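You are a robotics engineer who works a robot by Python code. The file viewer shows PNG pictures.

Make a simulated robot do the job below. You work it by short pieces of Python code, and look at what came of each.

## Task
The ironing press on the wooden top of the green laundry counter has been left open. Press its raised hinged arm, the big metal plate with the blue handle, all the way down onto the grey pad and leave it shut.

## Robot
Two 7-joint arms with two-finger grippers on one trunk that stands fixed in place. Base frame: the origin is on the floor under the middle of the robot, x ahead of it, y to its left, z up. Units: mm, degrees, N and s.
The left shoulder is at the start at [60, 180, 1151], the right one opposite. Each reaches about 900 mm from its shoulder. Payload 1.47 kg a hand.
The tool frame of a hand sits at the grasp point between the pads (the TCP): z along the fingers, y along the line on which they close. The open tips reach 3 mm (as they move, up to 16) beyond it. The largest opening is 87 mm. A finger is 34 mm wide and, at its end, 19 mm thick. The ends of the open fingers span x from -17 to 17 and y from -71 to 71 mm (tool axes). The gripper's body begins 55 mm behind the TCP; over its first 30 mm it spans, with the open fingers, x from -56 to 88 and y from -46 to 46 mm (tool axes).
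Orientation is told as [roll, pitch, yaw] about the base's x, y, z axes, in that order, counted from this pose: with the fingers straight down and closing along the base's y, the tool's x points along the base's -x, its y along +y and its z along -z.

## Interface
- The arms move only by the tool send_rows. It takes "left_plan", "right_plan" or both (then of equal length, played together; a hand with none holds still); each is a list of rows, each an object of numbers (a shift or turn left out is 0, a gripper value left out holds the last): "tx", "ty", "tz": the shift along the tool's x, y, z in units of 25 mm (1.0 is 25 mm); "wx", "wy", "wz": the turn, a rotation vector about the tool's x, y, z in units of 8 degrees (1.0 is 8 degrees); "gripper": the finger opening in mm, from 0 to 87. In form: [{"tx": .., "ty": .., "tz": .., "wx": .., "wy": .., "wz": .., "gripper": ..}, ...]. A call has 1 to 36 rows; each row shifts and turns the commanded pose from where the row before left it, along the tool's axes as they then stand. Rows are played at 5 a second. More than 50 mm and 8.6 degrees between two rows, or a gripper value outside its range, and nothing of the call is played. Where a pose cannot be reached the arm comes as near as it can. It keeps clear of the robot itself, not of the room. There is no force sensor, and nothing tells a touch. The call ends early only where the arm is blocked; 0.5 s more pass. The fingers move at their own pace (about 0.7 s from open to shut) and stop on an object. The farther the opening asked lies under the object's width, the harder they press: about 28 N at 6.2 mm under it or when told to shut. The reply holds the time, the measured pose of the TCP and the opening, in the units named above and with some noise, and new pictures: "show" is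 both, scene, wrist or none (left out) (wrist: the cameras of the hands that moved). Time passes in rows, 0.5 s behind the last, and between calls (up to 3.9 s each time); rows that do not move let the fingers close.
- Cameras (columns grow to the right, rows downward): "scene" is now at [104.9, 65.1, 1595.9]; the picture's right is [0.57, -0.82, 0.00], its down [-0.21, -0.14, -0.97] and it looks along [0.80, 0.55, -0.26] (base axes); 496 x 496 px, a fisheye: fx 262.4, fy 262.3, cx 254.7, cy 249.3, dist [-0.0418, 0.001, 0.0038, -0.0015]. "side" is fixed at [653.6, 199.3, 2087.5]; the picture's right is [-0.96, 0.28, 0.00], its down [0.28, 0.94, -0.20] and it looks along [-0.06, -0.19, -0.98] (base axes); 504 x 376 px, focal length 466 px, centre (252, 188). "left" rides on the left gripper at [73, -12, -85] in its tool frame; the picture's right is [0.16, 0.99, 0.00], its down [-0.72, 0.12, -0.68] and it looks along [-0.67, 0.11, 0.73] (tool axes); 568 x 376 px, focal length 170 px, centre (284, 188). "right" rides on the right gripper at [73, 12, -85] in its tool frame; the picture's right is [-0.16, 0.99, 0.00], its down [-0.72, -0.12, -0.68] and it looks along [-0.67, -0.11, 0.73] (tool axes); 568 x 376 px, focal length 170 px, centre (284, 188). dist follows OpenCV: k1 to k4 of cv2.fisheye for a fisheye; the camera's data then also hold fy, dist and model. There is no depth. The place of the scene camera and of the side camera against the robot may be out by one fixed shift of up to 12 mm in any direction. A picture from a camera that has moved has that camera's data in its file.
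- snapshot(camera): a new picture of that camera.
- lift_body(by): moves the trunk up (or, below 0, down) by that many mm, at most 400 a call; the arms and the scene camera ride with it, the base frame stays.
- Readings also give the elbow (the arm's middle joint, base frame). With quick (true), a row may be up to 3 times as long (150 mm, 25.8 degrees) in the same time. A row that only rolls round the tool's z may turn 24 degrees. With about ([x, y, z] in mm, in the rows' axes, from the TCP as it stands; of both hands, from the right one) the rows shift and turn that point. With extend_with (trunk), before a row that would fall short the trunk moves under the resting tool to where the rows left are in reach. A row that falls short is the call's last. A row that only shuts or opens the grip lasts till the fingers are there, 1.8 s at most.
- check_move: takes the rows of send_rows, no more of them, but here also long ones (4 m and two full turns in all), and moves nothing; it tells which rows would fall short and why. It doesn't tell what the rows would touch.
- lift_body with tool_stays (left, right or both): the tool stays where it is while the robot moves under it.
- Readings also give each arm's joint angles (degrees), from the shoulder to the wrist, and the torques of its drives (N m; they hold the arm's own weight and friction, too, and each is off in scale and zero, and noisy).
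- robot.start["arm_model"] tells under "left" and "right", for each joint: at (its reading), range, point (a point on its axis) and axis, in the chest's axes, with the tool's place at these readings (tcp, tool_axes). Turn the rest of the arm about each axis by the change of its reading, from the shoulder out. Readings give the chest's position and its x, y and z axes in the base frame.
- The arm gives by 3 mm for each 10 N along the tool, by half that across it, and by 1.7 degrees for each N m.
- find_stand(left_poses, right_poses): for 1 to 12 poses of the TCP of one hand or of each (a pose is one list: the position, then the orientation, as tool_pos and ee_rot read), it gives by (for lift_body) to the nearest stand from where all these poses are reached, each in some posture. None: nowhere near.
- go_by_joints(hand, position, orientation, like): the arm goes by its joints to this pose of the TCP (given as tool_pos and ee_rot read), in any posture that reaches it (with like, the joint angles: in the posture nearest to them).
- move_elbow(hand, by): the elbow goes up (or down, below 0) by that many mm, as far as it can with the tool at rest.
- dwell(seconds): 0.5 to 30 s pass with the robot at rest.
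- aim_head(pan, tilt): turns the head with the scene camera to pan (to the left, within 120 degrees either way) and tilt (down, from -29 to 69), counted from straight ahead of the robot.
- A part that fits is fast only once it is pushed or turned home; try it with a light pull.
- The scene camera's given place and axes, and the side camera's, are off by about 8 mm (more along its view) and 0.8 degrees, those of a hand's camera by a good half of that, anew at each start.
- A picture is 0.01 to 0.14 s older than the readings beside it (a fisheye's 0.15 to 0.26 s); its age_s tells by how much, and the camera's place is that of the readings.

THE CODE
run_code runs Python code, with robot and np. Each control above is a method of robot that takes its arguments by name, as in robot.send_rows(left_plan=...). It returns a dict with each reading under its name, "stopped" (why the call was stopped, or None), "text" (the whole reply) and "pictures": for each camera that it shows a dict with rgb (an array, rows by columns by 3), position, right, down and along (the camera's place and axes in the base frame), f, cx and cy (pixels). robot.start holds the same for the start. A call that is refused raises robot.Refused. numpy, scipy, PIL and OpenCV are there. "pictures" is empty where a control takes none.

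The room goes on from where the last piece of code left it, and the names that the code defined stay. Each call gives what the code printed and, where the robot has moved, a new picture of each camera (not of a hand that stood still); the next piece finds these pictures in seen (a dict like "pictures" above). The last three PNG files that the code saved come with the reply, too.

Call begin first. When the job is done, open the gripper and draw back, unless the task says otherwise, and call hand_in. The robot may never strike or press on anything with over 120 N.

Request:
begin()

```text
The code runs in /workdir/runs/start0.
time: 0.0
left_tool_pos: [379.6, 267.4, 1453.1]
left_ee_rot: [0.0, 0.0, 0.1]
left_opening: 86.9
left_joint angles: [5.3, -3.1, 19.0, 76.8, -19.7, 109.9, 7.5]
left_joint torques: [-2.3, -8.12, 3.04, -7.15, 0.09, 0.04, 0.0]
left_elbow: [77.8, 296.8, 1496.5]
right_tool_pos: [386.2, -79.0, 1485.9]
right_ee_rot: [0.0, -0.1, 0.0]
right_opening: 87.0
right_joint angles: [-38.6, 11.0, 2.2, 66.2, -17.1, 115.2, 35.1]
right_joint torques: [-3.65, -7.46, 1.99, -6.48, 0.06, 0.04, 0.03]
right_elbow: [141.3, -238.0, 1500.8]
trunk travel left (down, up): [-150.0, 80.0]
chest position: [29.7, -0.7, 1151.3]
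chest axes: [[1.0, 0.0002, 0.0], [-0.0002, 1.0, 0.0], [0.0, 0.0, 1.0]]
head pan, tilt: [34.4, 14.8]
at 0 s; pictures: scene, right, left, side
```

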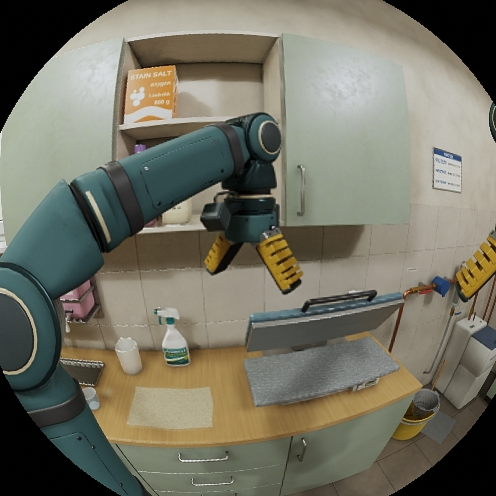

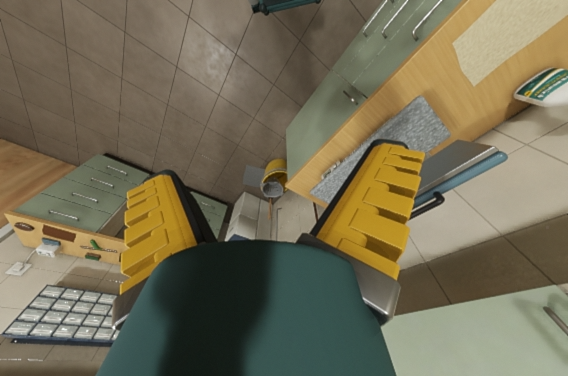

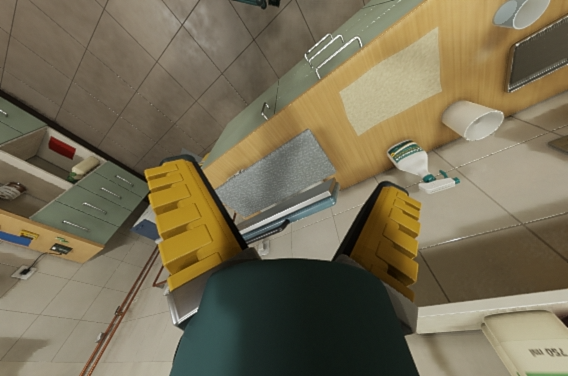

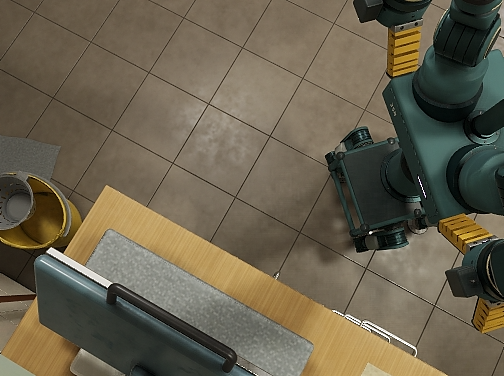

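```python
import numpy as np, cv2
from PIL import Image
s=robot.start
print(s.keys())
print(s['arm_model'])
for k,p in s['pictures'].items():
    print(k,{a:b for a,b in p.items() if a!='rgb'})
def save(p,name,sc=2,crop=None):
    im=Image.fromarray(p['rgb'])
    if crop: im=im.crop(crop)
    im=im.resize((int(im.width*sc),int(im.height*sc)),Image.LANCZOS); im.save(name)
save(s['pictures']['scene'],'a.png',4,(220,260,460,440))
save(s['pictures']['side'],'b.png',3,(0,150,380,376))
```

```text
dict_keys(['stopped', 'text', 'time', 'left_tool_pos', 'left_ee_rot', 'left_opening', 'left_joint angles', 'left_joint torques', 'left_elbow', 'right_tool_pos', 'right_ee_rot', 'right_opening', 'right_joint angles', 'right_joint torques', 'right_elbow', 'trunk travel left (down, up)', 'chest position', 'chest axes', 'head pan, tilt', 'pictures', 'arm_model'])
{'left': {'at': [5.34, -3.1, 19.01, 76.85, -19.67, 109.86, 7.5], 'range': [[-129.0, 129.0], [-84.0, 118.0], [-147.0, 147.0], [2.0, 147.0], [-164.0, 164.0], [-115.0, 115.0], [-172.0, 172.0]], 'point': [[30.0, 122.9, -155.6], [30.0, 179.7, 0.0], [24.1, 216.6, 102.6], [46.8, 294.9, 346.9], [136.8, 295.8, 416.7], [349.9, 267.9, 494.3], [349.9, 267.9, 424.3]], 'axis': [[0.0, 0.3429, 0.9394], [-0.093, 0.9353, -0.3414], [0.0539, -0.3377, -0.9397], [0.2359, 0.9188, -0.3166], [-0.9326, 0.1224, -0.3397], [0.1301, 0.9915, 0.0], [0.0, 0.0, 1.0]], 'slides': [False, False, False, False, False, False, False], 'tcp': [349.9, 267.9, 301.9], 'tool_axes': [[-1.0, -0.0003, 0.0], [-0.0003, 1.0, 0.0], [0.0, 0.0, -1.0]]}, 'right': {'at': [-38.55, 11.02, 2.17, 66.2, -17.12, 115.16, 35.1], 'range': [[-129.0, 129.0], [-84.0, 118.0], [-147.0, 147.0], [2.0, 147.0], [-164.0, 164.0], [-115.0, 115.0], [-172.0, 172.0]], 'point': [[30.0, -122.9, -155.6], [30.0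, -179.7, 0.0], [46.3, -204.2, 105.2], [112.3, -236.4, 352.0], [185.8, -198.3, 430.2], [355.0, -79.5, 527.4], [355.0, -79.4, 457.4]], 'axis': [[0.0, 0.3429, -0.9394], [-0.6232, 0.7346, 0.2682], [0.1495, -0.2247, 0.9629], [-0.6519, 0.7098, 0.2668], [0.7406, 0.5202, 0.4255], [-0.575, 0.8182, 0.0005], [0.0, 0.0006, -1.0]], 'slides': [False, False, False, False, False, False, False], 'tcp': [355.0, -79.4, 335.0], 'tool_axes': [[-1.0, 0.0, 0.0], [0.0, 1.0, 0.0006], [0.0, 0.0006, -1.0]]}}
scene {'position': array([ 104.9,   65.1, 1595.9]), 'right': array([ 0.5657, -0.8246,  0.    ]), 'down': array([-0.2113, -0.145 , -0.9666]), 'along': array([ 0.7971,  0.5468, -0.2563]), 'f': 262.4, 'cx': 254.7, 'cy': 249.3, 'fy': 262.3, 'dist': array([-0.0418,  0.001 ,  0.0038, -0.0015]), 'model': 'fisheye', 'age_s': 0.201}
right {'position': array([ 311.9,  -67.7, 1570.1]), 'right': array([ 1.584e-01,  9.874e-01, -1.000e-04]), 'down': array([ 0.7234, -0.116 ,  0.6806]), 'along': array([ 0.672 , -0.1078, -0.7327]), 'f': 169.7, 'cx': 284.0, 'cy': 188.0, 'age_s': 0.029}
left {'position': array([ 306.1,  256.8, 1539.6]), 'right': array([-0.1601,  0.9871,  0.001 ]), 'down': array([0.7235, 0.1167, 0.6804]), 'along': array([ 0.6715,  0.1097, -0.7328]), 'f': 169.7, 'cx': 284.0, 'cy': 188.0, 'age_s': 0.024}
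side {'position': array([ 653.6,  199.3, 2087.5]), 'right': array([-0.9593,  0.2823,  0.    ]), 'down': array([ 0.2768,  0.9409, -0.1953]), 'along': array([-0.0551, -0.1874, -0.9807]), 'f': 466.5, 'cx': 252.0, 'cy': 188.0, 'age_s': 0.027}
at 0 s; pictures: a.png, b.png
```

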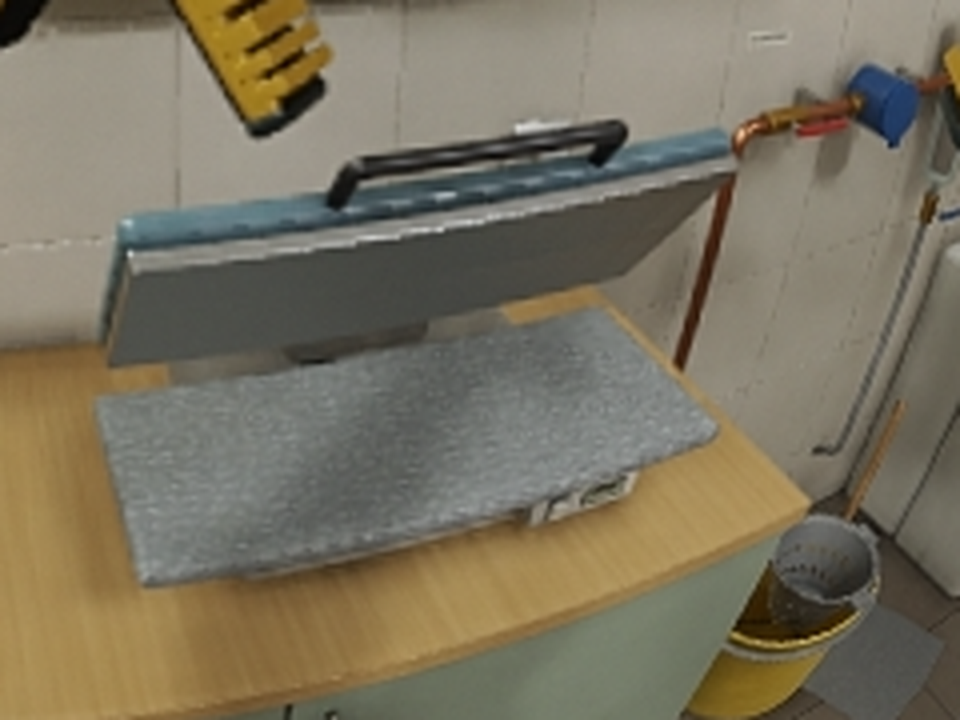

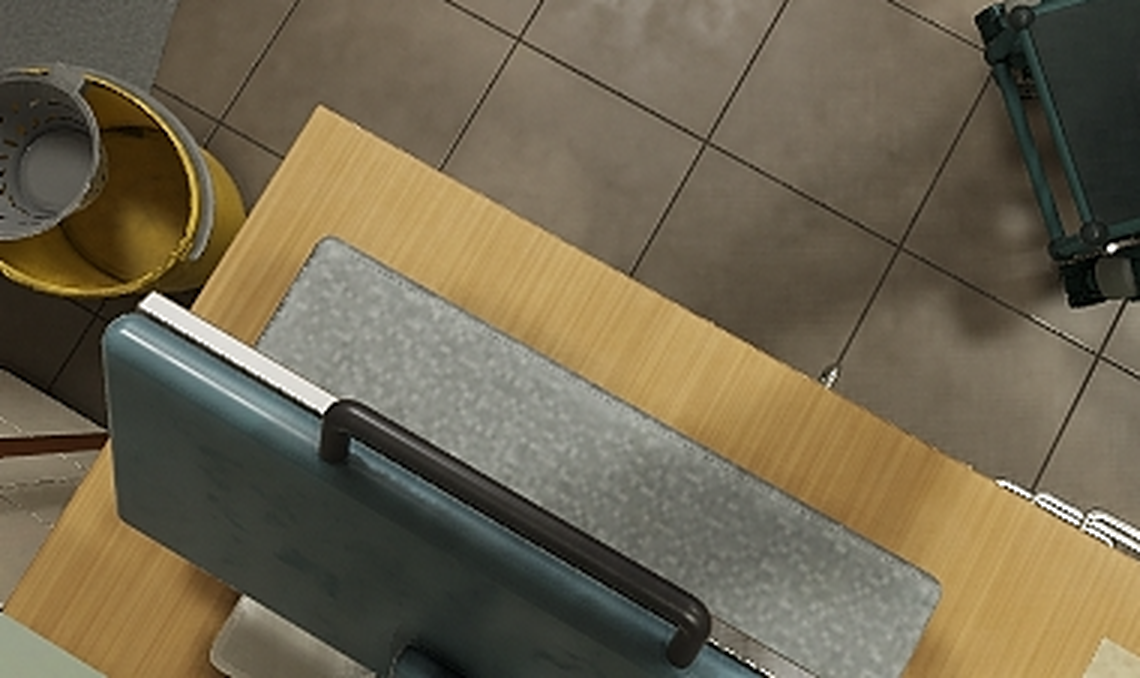

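```python
def ray(p,u,v):
    if p.get('model')=='fisheye':
        K=np.array([[p['f'],0,p['cx']],[0,p['fy'],p['cy']],[0,0,1.]])
        x,y=cv2.fisheye.undistortPoints(np.array([[[u,v]]],float),K,np.array(p['dist'],float))[0,0]
    else:
        x,y=(u-p['cx'])/p['f'],(v-p['cy'])/p['f']
    d=x*np.array(p['right'])+y*np.array(p['down'])+np.array(p['along'])
    return np.array(p['position'],float),d/np.linalg.norm(d)
def proj(p,P):
    q=np.array(P,float)-p['position']; c=np.array([q@p['right'],q@p['down'],q@p['along']])
    if p.get('model')=='fisheye':
        r=np.hypot(c[0],c[1]); th=np.arctan2(r,c[2]); k=p['dist']
        td=th*(1+k[0]*th**2+k[1]*th**4+k[2]*th**6+k[3]*th**8)
        return np.array([p['cx']+p['f']*td*c[0]/r,p['cy']+p['fy']*td*c[1]/r])
    return np.array([p['cx']+p['f']*c[0]/c[2],p['cy']+p['f']*c[1]/c[2]])
def tri(*obs):
    A=np.zeros((3,3));b=np.zeros(3);R=[]
    for p,u,v in obs:
        o,d=ray(p,u,v);M=np.eye(3)-np.outer(d,d);A+=M;b+=M@o;R.append((o,M))
    P=np.linalg.solve(A,b)
    return P.round(1),[round(float(np.linalg.norm(M@(P-o))),1) for o,M in R]
def onz(p,u,v,z):
    o,d=ray(p,u,v);return (o+d*(z-o[2])/d[2]).round(1)
S=s['pictures']['scene'];D=s['pictures']['side']
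def sc(u,v):return (S,220+u/4-.5,260+v/4-.5)
def sd(u,v):return (D,u/3-.5,150+v/3-.5)
for n,a,b in [('pad FR',(722,432),(325,232)),('pad FL',(140,587),(946,583)),('counter corner',(811,506),(320,104)),('handleR',(618,128),(340,412)),('handleL',(350,168),(697,613)),('plate FR',(735,170),(150,292)),('footR',(598,160),(333,455)),('footL',(338,202),(682,657))]:
    print(n,tri(sc(*a),sd(*b)))
r=robot.aim_head(pan=20,tilt=30)
save(r['pictures']['scene'],'a.png',2)
```

```text
pad FR (array([952.1, -21. , 961.5]), [1.4, 1.4])
pad FL (array([554.7, 376.5, 952.6]), [1.9, 1.9])
counter corner (array([ 949. , -144.6,  894.7]), [1.3, 1.3])
handleR (array([ 882.8,  144.4, 1277.6]), [2.4, 2.4])
handleL (array([ 718.1,  306.6, 1275.7]), [3.2, 3.2])
plate FR (array([ 997.9,   37. , 1212.5]), [4.1, 4.1])
footR (array([ 904.4,  161.8, 1237.1]), [0.5, 0.5])
footL (array([ 738. ,  327.5, 1235.2]), [2.2, 2.2])
at 1 s; pictures: scene, side, a.png
```

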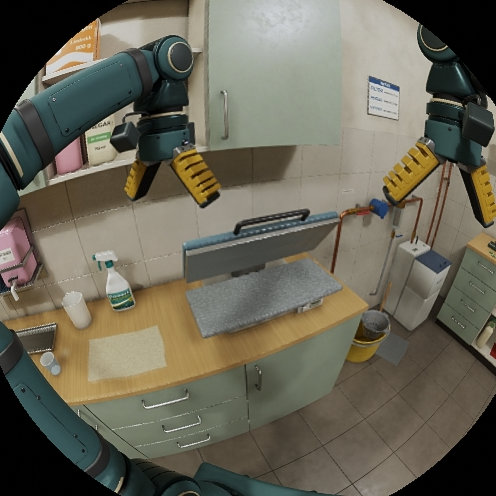

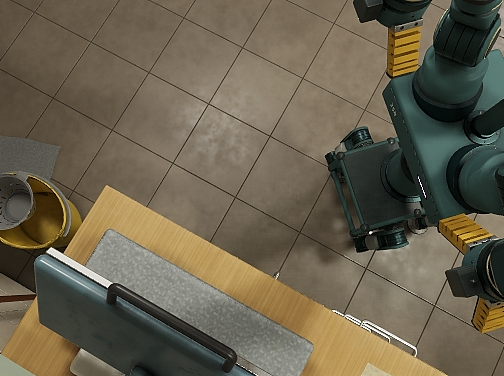

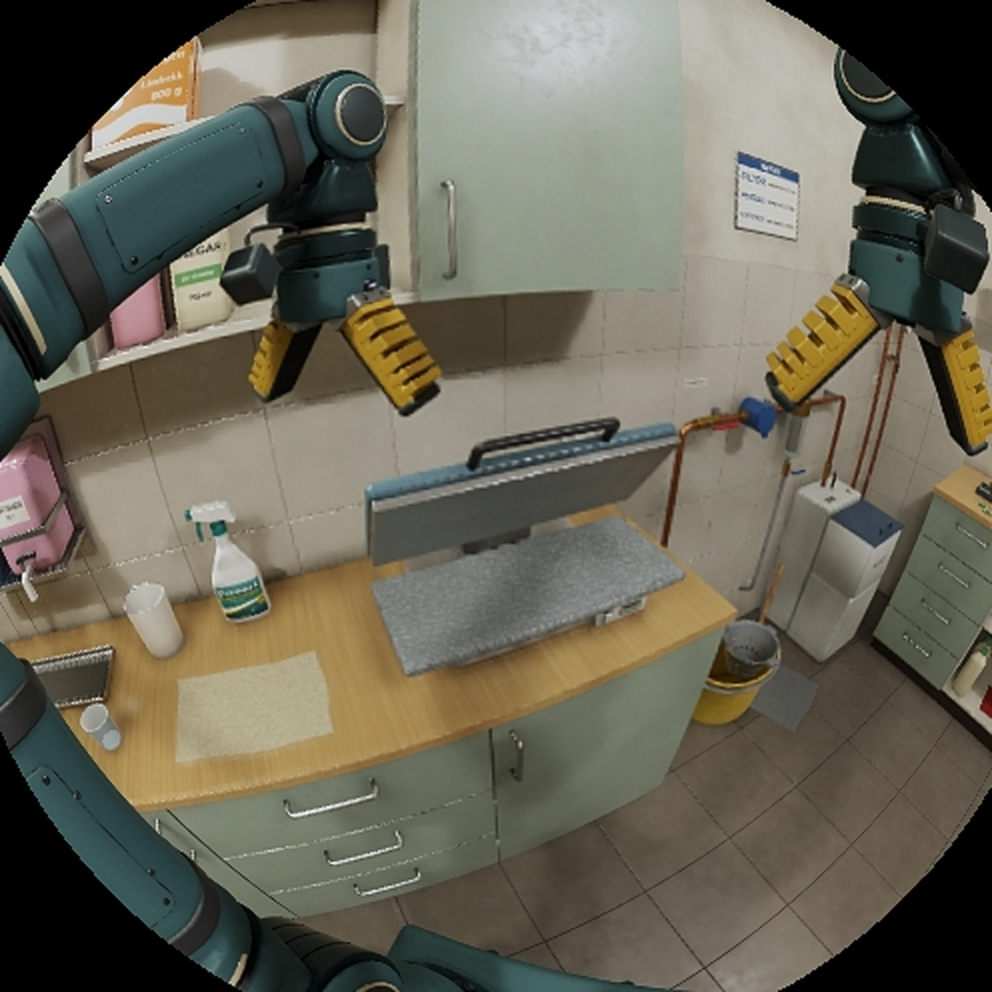

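```python
c=np.sqrt(.5)
def uw(P): P=np.array(P,float); return np.array([(P[0]+P[1])*c,(P[1]-P[0])*c,P[2]]).round(1)
def xy(u,w,z): return np.array([(u-w)*c,(u+w)*c,z])
def onw(p,u,v,w):
    o,d=ray(p,u,v); n=np.array([-c,c,0]); return uw(o+d*(w-o@n)/(d@n))
print('pad back',uw(onz(*sc(97,400),957)),uw(onz(*sc(600,308),957)))
for w in (-126,-135):
  print('plate L front low',onw(*sc(130,272),w),'front up',onw(*sc(130,253),w),'back',onw(*sc(108,365),w))
for w in (-688,-679):
  print('plate R front low',onw(*sc(735,175),w),'back',onw(*sc(625,275),w))
  print('side: plate front',onw(*sd(152,291),w),onw(*sd(139,306),w),'cover back',onw(*sd(120,517),w))
print('cab', tri((S,409,224),(D,1,352)))
save(s['pictures']['left'],'a.png',4,(180,100,380,280))
save(s['pictures']['right'],'b.png',4,(300,80,540,260))
save(r['pictures']['scene'],'c.png',5,(170,195,360,345))
```

```text
pad back [ 900.1 -131.4  957. ] [ 908.1 -694.1  957. ]
plate L front low [ 683. -126. 1239.] front up [ 682.6 -126.  1253.6] back [ 787.1 -126.  1085.4]
plate L front low [ 734.8 -135.  1206.2] front up [ 734.3 -135.  1222.2] back [ 848.4 -135.  1038.5]
plate R front low [ 743.9 -688.  1200.4] back [ 871.8 -688.  1023. ]
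side: plate front [ 730.2 -688.  1198.1] [ 741.2 -688.  1202.9] cover back [ 903.3 -688.  1027.6]
plate R front low [ 735.3 -679.  1205.8] back [ 861.5 -679.  1030.8]
side: plate front [ 727.  -679.  1219.9] [ 737.8 -679.  1224.6] cover back [ 895.9 -679.  1053.6]
cab (array([ 972.5,  129.9, 1488.8]), [64.5, 64.5])
at 1 s; pictures: a.png, b.png, c.png
```

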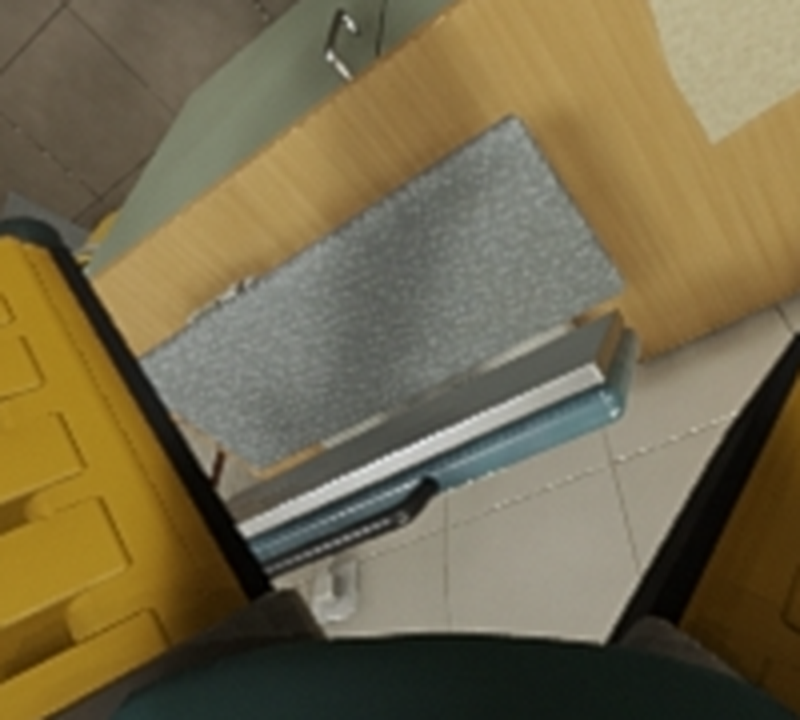

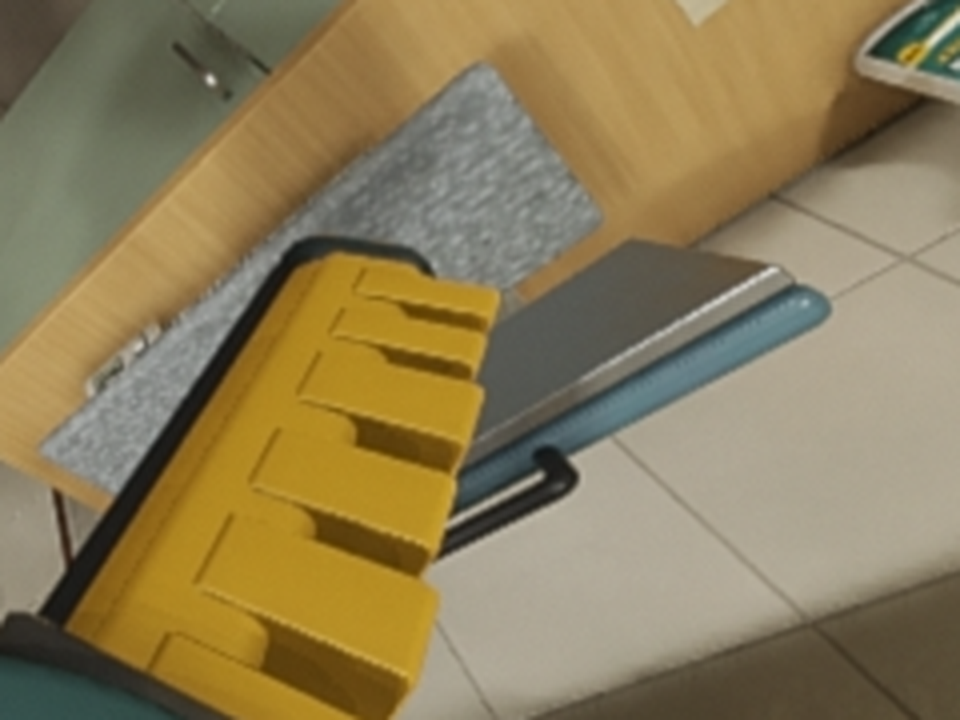

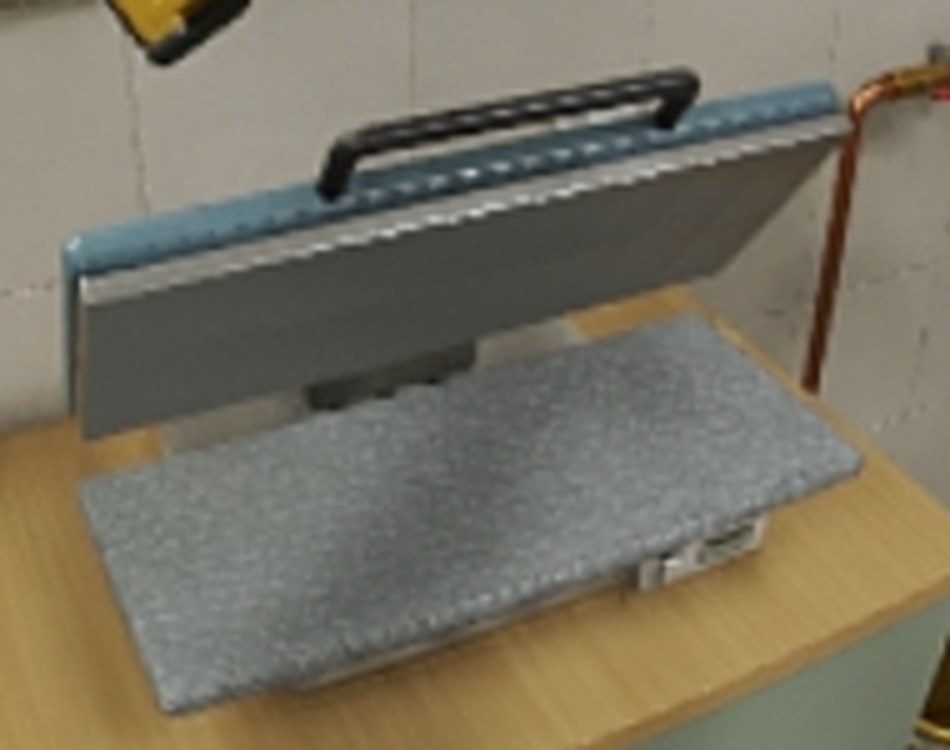

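```python
L=s['pictures']['left'];Rr=s['pictures']['right'];S2=r['pictures']['scene']
def lf(u,v):return (L,180+u/4-.5,100+v/4-.5)
def rt(u,v):return (Rr,300+u/4-.5,80+v/4-.5)
def s2(u,v):return (S2,170+u/5-.5,195+v/5-.5)
for n,o in [('padFL',[lf(513,113),rt(483,58),s2(167,716),sd(946,583)]),('padBL',[lf(627,292),rt(608,216),s2(77,486)]),('padBR',[lf(255,474),s2(700,312)]),('padFR',[rt(36,452),s2(868,462),sd(325,232)]),
  ('plateBL',[lf(614,312),rt(630,238),s2(84,440)]),('plateFL',[lf(596,364),rt(775,265),s2(85,305)]),('plateFLtop',[lf(606,382),rt(797,283),s2(85,280)]),('handleL',[lf(408,517),rt(568,475),s2(342,150),sd(697,613)]),('footL',[lf(431,485),rt(545,455),s2(330,192),sd(682,657)])]:
    P,e=tri(*o);print(n,uw(P),e)
```

```text
padFL [ 659.5 -123.4  926.4] [7.6, 13.0, 12.7, 3.8]
padBL [ 904.2 -123.4  934.5] [10.3, 15.5, 12.3]
padBR [ 908.2 -699.2  942.1] [8.9, 8.9]
padFR [ 655.3 -698.7  938.8] [13.6, 11.4, 3.8]
plateBL [ 866.6 -134.4 1001.7] [7.3, 13.4, 10.7]
plateFL [ 738.9 -132.4 1187.9] [7.3, 11.3, 10.1]
plateFLtop [ 747.2 -133.1 1199.9] [8.9, 10.5, 11.5]
handleL [ 728.6 -290.5 1256.2] [8.6, 11.2, 7.1, 3.7]
footL [ 758.7 -290.3 1214.7] [7.0, 9.9, 9.9, 2.8]
at 1 s; pictures: none, as the robot has not moved
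```

```python
from scipy.spatial.transform import Rotation as Rot
R0=np.diag([-1.,1,-1])
U=np.array([c,c,0]);W=np.array([-c,c,0]);Z=np.array([0,0,1.])
def Rm(e): return Rot.from_euler('xyz',e,degrees=True).as_matrix()@R0
def eul(R): return Rot.from_matrix(R@R0).as_euler('xyz',degrees=True)
def ori(a,sg=1,yaw=0):
    a=np.radians(a); z=np.cos(a)*U-np.sin(a)*Z; x=sg*W
    return Rot.from_euler('z',yaw,degrees=True).as_matrix()@np.column_stack([x,np.cross(z,x),z])
def row(P0,Ra,P1,Rb,g=None):
    t=Ra.T@(P1-P0)/25; w=Rot.from_matrix(Ra.T@Rb).as_rotvec(degrees=True)/8
    d=dict(tx=t[0],ty=t[1],tz=t[2],wx=w[0],wy=w[1],wz=w[2]); d={k:float(v) for k,v in d.items()}
    if g is not None:d['gripper']=g
    return d
def line(P0,Ra,P1,Rb,mm=25,deg=5):
    rv=Rot.from_matrix(Ra.T@Rb).as_rotvec()
    n=int(max(1,np.ceil(np.linalg.norm(P1-P0)/mm),np.ceil(np.degrees(np.linalg.norm(rv))/deg)))
    return [(P0+(P1-P0)*i/n,Ra@Rot.from_rotvec(rv*i/n).as_matrix()) for i in range(1,n+1)]
def rows(P0,Ra,path,g=None):
    out=[]
    for P,R in path: out.append(row(P0,Ra,P,R,g));P0,Ra=P,R
    return out
def cur(r,h='left'): return np.array(r[h+'_tool_pos'],float),Rm(r[h+'_ee_rot'])
last=r
P0,Ra=cur(s)
Rb=ori(45);H=xy(727,-407,1262);Pp=H-130*Rb[:,2]
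path=line(P0,Ra,Pp,Rb,40,8)+line(Pp,Rb,H,Rb,45)
hg=np.array([944,1000.]);rad=338
for i,t in enumerate(np.linspace(50.5,-5,9)[1:]):
    path.append((xy(hg[0]-rad*np.cos(np.radians(t)),-407,hg[1]+rad*np.sin(np.radians(t))),ori(45-(i+1)*25/8)))
print(len(path),Pp,eul(Rb))
print(robot.check_move(left_plan=rows(P0,Ra,path))['text'])
```

```text
21 [ 736.85908987  161.27416998 1353.92388155] [ 45.   0. -45.]
every row is in reach
at 1 s; pictures: scene, side
```

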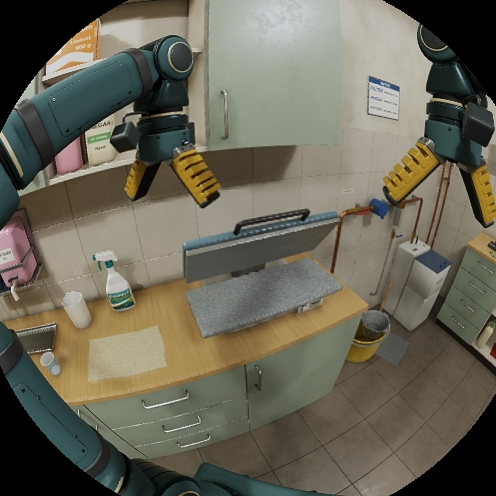

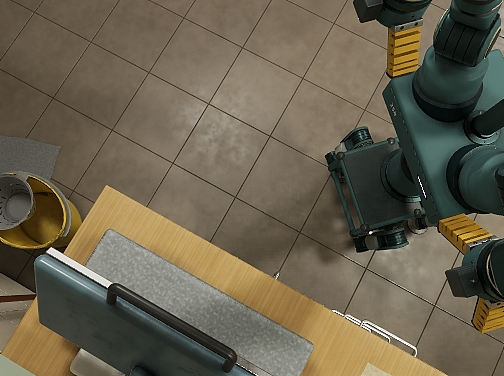

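```python
cmd=cur(s)
def go(path,g=None,show='both'):
    global cmd,last
    rw=rows(cmd[0],cmd[1],path,g)
    last=robot.send_rows(left_plan=rw,show=show)
    cmd=path[-1]
    P,R=cur(last)
    print('stopped',last['stopped'],'uwz',uw(P),'cmd',uw(cmd[0]),'rot',last['left_ee_rot'],'open',last['left_opening'],'err tool',(R.T@(P-cmd[0])).round(1))
    print(' q',last['left_joint angles'],'tau',last['left_joint torques'],'elbow',uw(last['left_elbow']))
    return last
print('cab',[ (uw(x[0]),x[1]) for x in [tri((S,302,168),(Rr,545,308)),tri((S2,224,91),(Rr,545,308)),tri((S2,225,139),(Rr,545,308))]])
r1=go(line(*cmd,xy(560,-330,1380),ori(45),25,4))
save(r1['pictures']['left'],'a.png',2)
```

```text
cab [(array([ 623.7, -253.4, 1569.5]), [65.0, 65.0]), (array([ 569.9, -247.4, 1566.1]), [58.4, 58.4]), (array([ 805.2, -290.7, 1491.7]), [3.2, 3.2])]
stopped None uwz [ 560.5 -329.7 1379.2] cmd [ 560. -330. 1380.] rot [44.8, 0.0, -44.9] open 86.9 err tool [ 0.3 -0.2  0.9]
 q [-10.9, 26.5, 23.2, 72.7, -70.9, 84.9, -10.7] tau [-5.29, -16.7, 4.08, -7.65, -0.83, -0.21, 0.02] elbow [ 340.6   -8.3 1461.8]
at 5 s; pictures: scene, left, side, a.png
```

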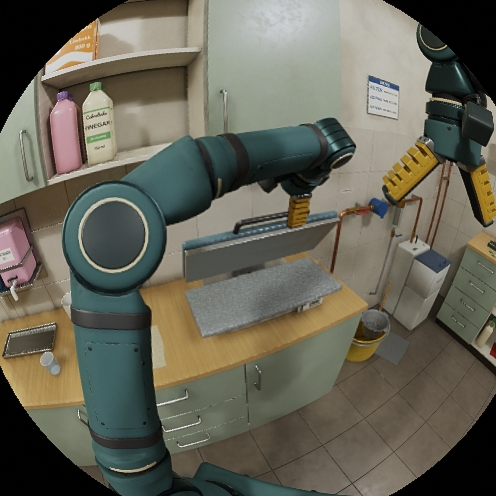

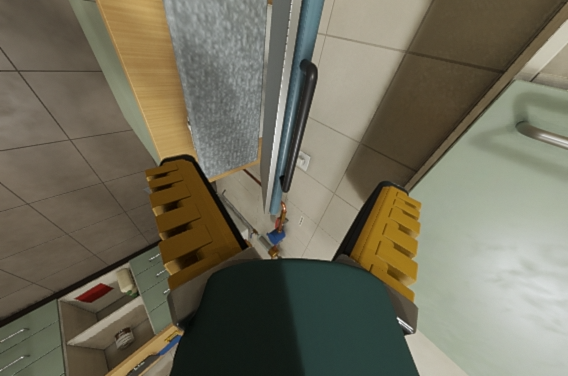

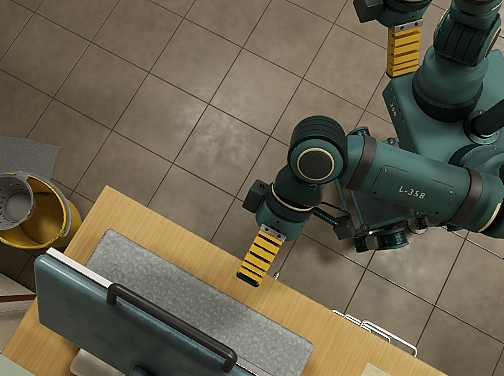

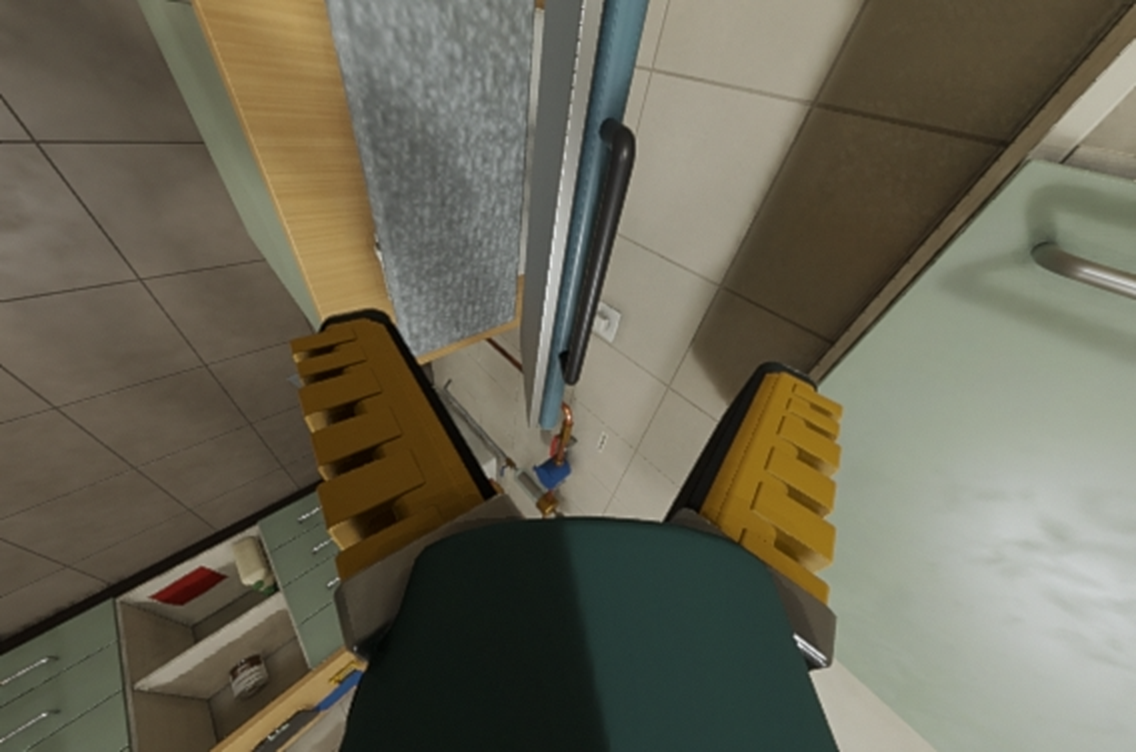

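```python
r2=go(line(*cmd,xy(600,-200,1290),ori(40),25,4))
save(r2['pictures']['left'],'a.png',2)
r3=go(line(*cmd,xy(690,20,1200),ori(40),25,4))
save(r3['pictures']['left'],'b.png',2)
```

```text
stopped None uwz [ 600.8 -200.9 1289.1] cmd [ 600. -200. 1290.] rot [49.7, -0.2, -44.9] open 86.9 err tool [-0.9 -0.2  1.2]
 q [2.3, 9.0, 16.7, 106.1, -76.7, 61.6, 0.6] tau [-4.21, -12.3, 4.13, -8.66, -0.7, 0.15, -0.05] elbow [ 317.1   99.9 1484. ]
stopped None uwz [ 690.7   19.9 1199.6] cmd [ 690.   20. 1200.] rot [49.7, -0.2, -44.9] open 86.9 err tool [-0.1  0.1  0.8]
 q [22.3, -1.2, -3.0, 119.5, -91.1, 25.2, -1.5] tau [-2.94, -12.16, 3.43, -8.19, -0.3, 0.09, 0.01] elbow [ 285.6  161.3 1489.6]
at 9 s; pictures: scene, left, side, a.png, b.png
```

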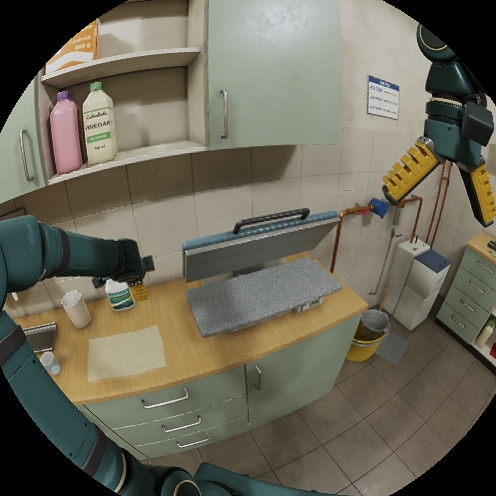

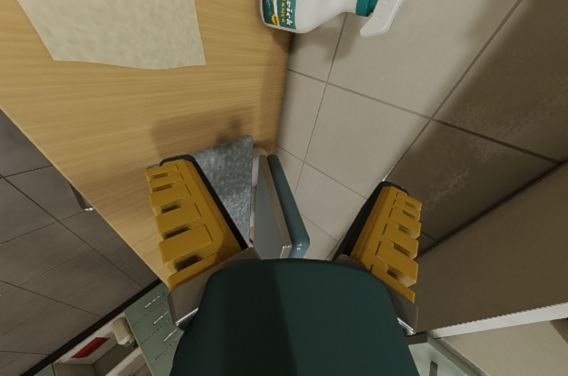

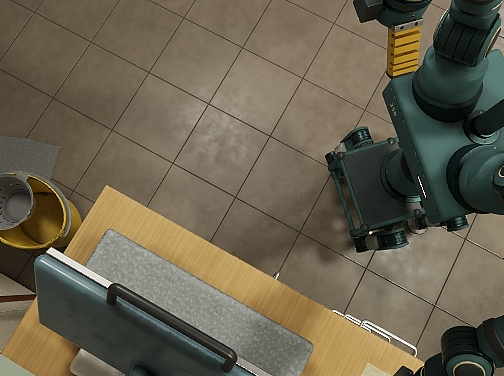

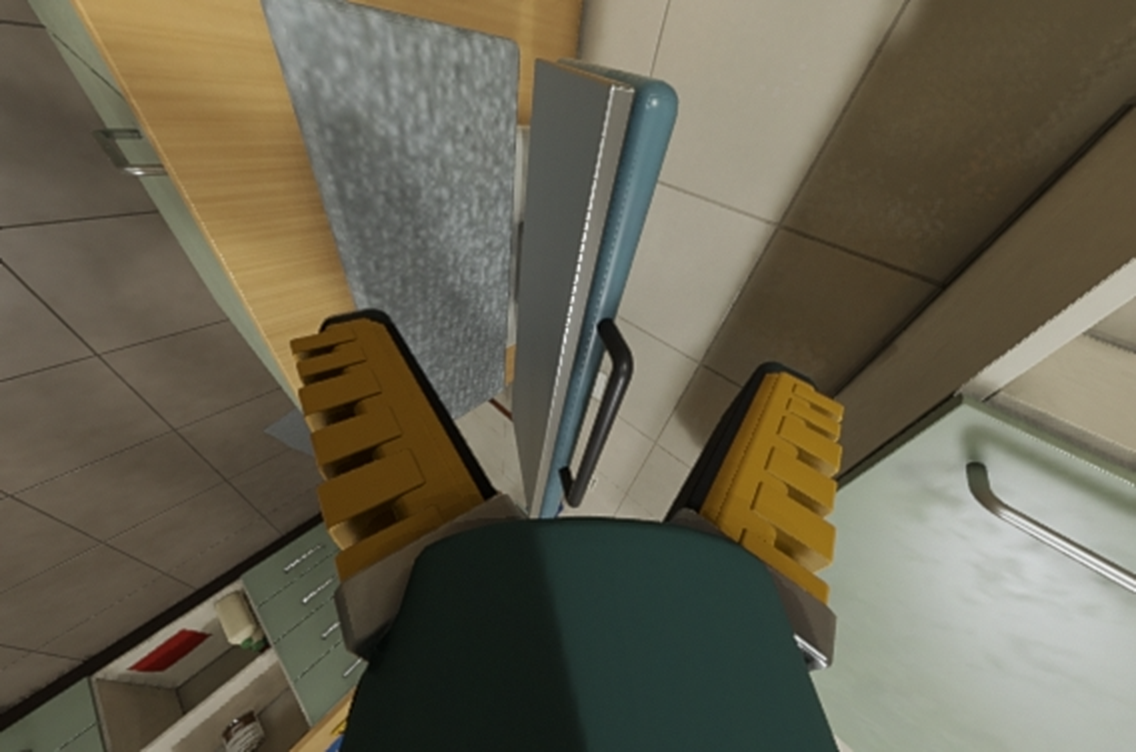

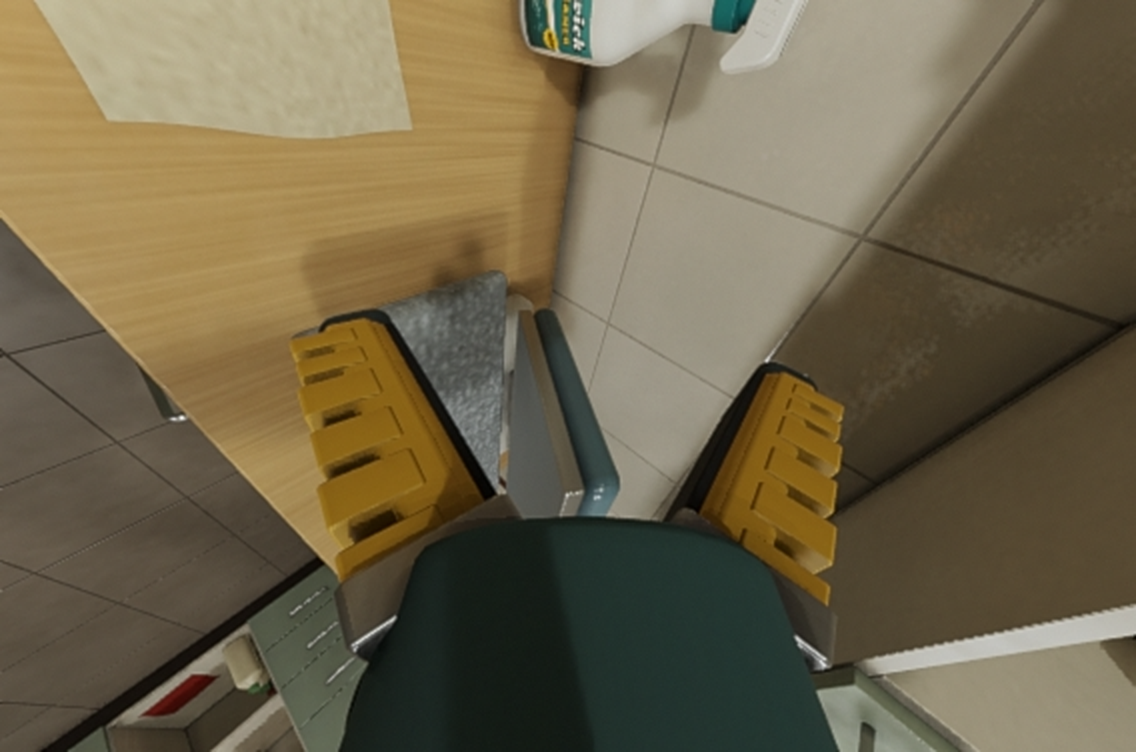

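```python
L1,L2,L3=[x['pictures']['left'] for x in (r1,r2,r3)]
def o(p,u,v):return (p,u/2-.5,v/2-.5)
for n,ob in [('padBL',[lf(627,292),o(L2,519,40),o(L3,506,269)]),
 ('plateBL',[lf(614,312),o(L2,536,58),o(L3,520,311)]),('plateFL',[lf(596,364),o(L2,612,85),o(L3,566,493)]),('plateFLtop',[lf(606,382),o(L2,634,89),o(L3,583,490)]),
 ('handleL',[lf(408,517),o(L1,624,140),o(L2,623,366)]),('handleR',[o(L1,572,378),o(L2,574,499)]),('footL',[lf(431,485),o(L1,609,129),o(L2,605,326)]),('padBR',[lf(255,474),o(L1,517,317),o(L2,505,390)]),('padFL',[lf(513,113),o(L3,291,336)])]:
    P,e=tri(*ob);print(n,uw(P),e)
```

```text
padBL [ 914.5 -119.3  932.1] [2.3, 1.5, 0.9]
plateBL [ 871.5 -130.7 1003.2] [1.4, 1.3, 0.6]
plateFL [ 736.3 -130.2 1194.7] [4.9, 3.8, 1.7]
plateFLtop [ 747.6 -130.  1202.5] [5.3, 3.6, 2.4]
handleL [ 729.2 -289.3 1260.3] [6.1, 2.0, 4.7]
handleR [ 735.7 -529.9 1256. ] [0.1, 0.1]
footL [ 760.9 -289.6 1217.5] [5.4, 1.4, 4.2]
padBR [ 891.9 -668.6  960.2] [3.9, 3.9, 0.3]
padFL [ 665.5 -118.2  928.6] [2.0, 2.0]
at 9 s; pictures: none, as the robot has not moved
```

```python
A=xy(590,-120,1290);Rb=ori(48)
H=xy(731,-408,1258);Pp=H-70*Rb[:,2]
B=H-140*Rb[:,2]
path=line(*cmd,A,ori(44),25,4)+line(A,ori(44),B,Rb,25,4)+line(B,Rb,Pp,Rb,15)
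r4=go(path)
L4=r4['pictures']['left']
def mark(p,pts,name,sc=2):
    im=cv2.resize(p['rgb'],None,fx=sc,fy=sc,interpolation=cv2.INTER_CUBIC)
    for P in pts:
        q=(proj(p,P)+.5)*sc; cv2.circle(im,(int(q[0]),int(q[1])),3,(255,0,0),-1)
    Image.fromarray(im).save(name)
mark(L4,[xy(731,w,1258) for w in np.linspace(-290,-528,7)],'a.png')
```

```text
stopped None uwz [ 683.7 -408.1 1309.8] cmd [ 684.2 -408.  1310. ] rot [42.2, 0.0, -45.1] open 86.9 err tool [-0.1 -0.5 -0.1]
 q [-10.4, 54.1, 19.5, 30.9, -71.7, 81.8, -29.6] tau [-7.81, -23.82, 2.42, -6.61, -0.68, -0.42, 0.05] elbow [ 387.3 -133.6 1349.1]
at 15 s; pictures: scene, left, side, a.png
```

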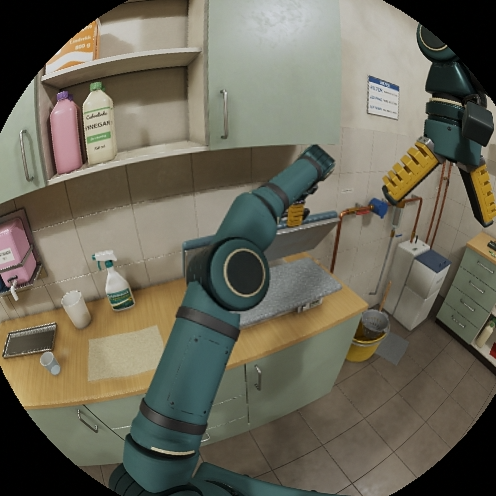

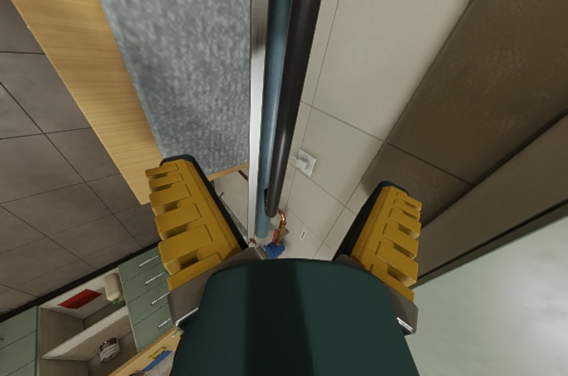

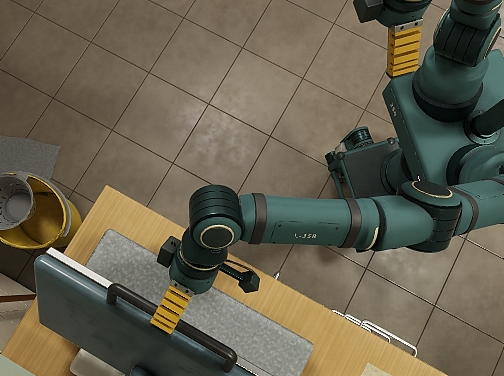

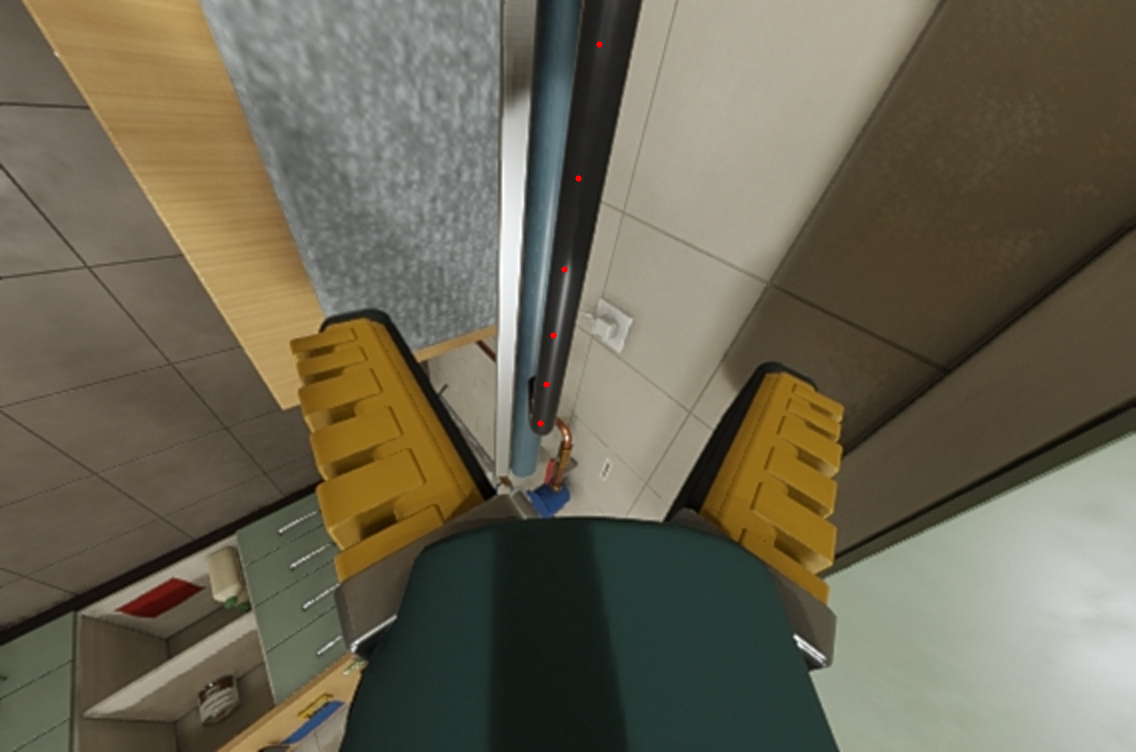

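```python
wg=-390
H=xy(732,wg,1258.5);Rb=ori(48);G=H+4*Rb[:,2]
path=line(*cmd,H-50*Rb[:,2],Rb,12)+line(H-50*Rb[:,2],Rb,G,Rb,9)
print(robot.check_move(left_plan=rows(*cmd,path))['text'])
r5=go(path)
mark(r5['pictures']['left'],[xy(732,w,1258.5) for w in (-370,-390,-410,-450,-490,-528)],'a.png')
```

```text
every row is in reach
stopped None uwz [ 734.1 -392.3 1255.8] cmd [ 734.7 -390.  1255.5] rot [42.1, -0.1, -45.2] open 86.9 err tool [-2.3 -0.2 -0.6]
 q [-4.3, 55.3, 18.5, 34.8, -70.9, 74.3, -28.5] tau [-7.44, -24.02, 2.52, -7.07, -0.7, -0.46, 0.03] elbow [ 413.4 -119.9 1333. ]
at 17 s; pictures: scene, left, side, a.png
```

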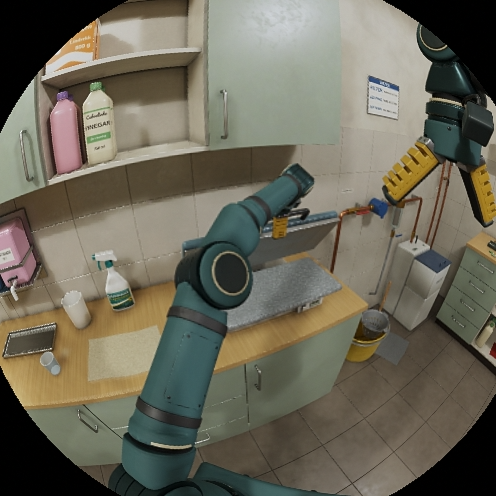

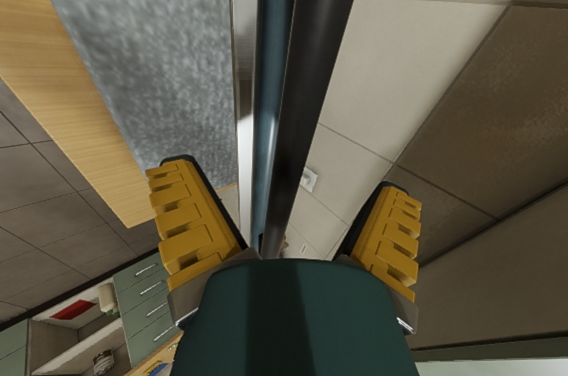

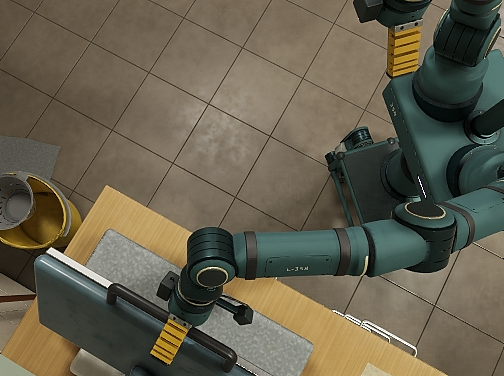

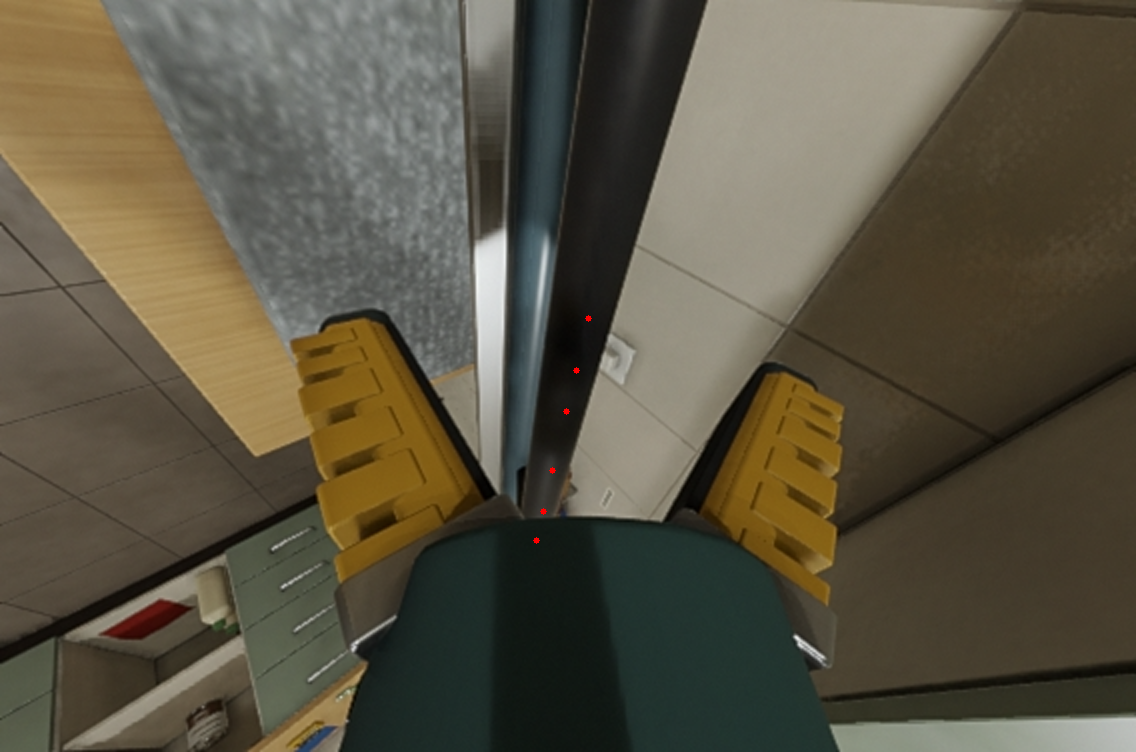

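```python
r6=go([cmd]*2,g=30,show='none')
r6=go([cmd]*4,g=0)
save(r6['pictures']['left'],'a.png',2)
```

```text
stopped None uwz [ 734.3 -392.2 1255.6] cmd [ 734.7 -390.  1255.5] rot [42.1, -0.1, -45.2] open 32.3 err tool [-2.2 -0.3 -0.3]
 q [-4.3, 55.2, 18.4, 35.0, -70.9, 74.2, -28.4] tau [-7.79, -23.84, 2.78, -7.33, -0.67, -0.36, 0.0] elbow [ 411.7 -120.5 1330.5]
stopped None uwz [ 734.  -391.7 1250.2] cmd [ 734.7 -390.  1255.5] rot [41.9, 0.0, -45.1] open 13.5 err tool [-1.7 -4.1  3.5]
 q [-4.2, 55.2, 18.4, 35.5, -70.8, 74.1, -28.1] tau [-9.71, -29.37, 3.15, -10.37, -1.69, -1.47, -0.03] elbow [ 414.8 -119.5 1331.6]
at 20 s; pictures: scene, left, side, a.png
```

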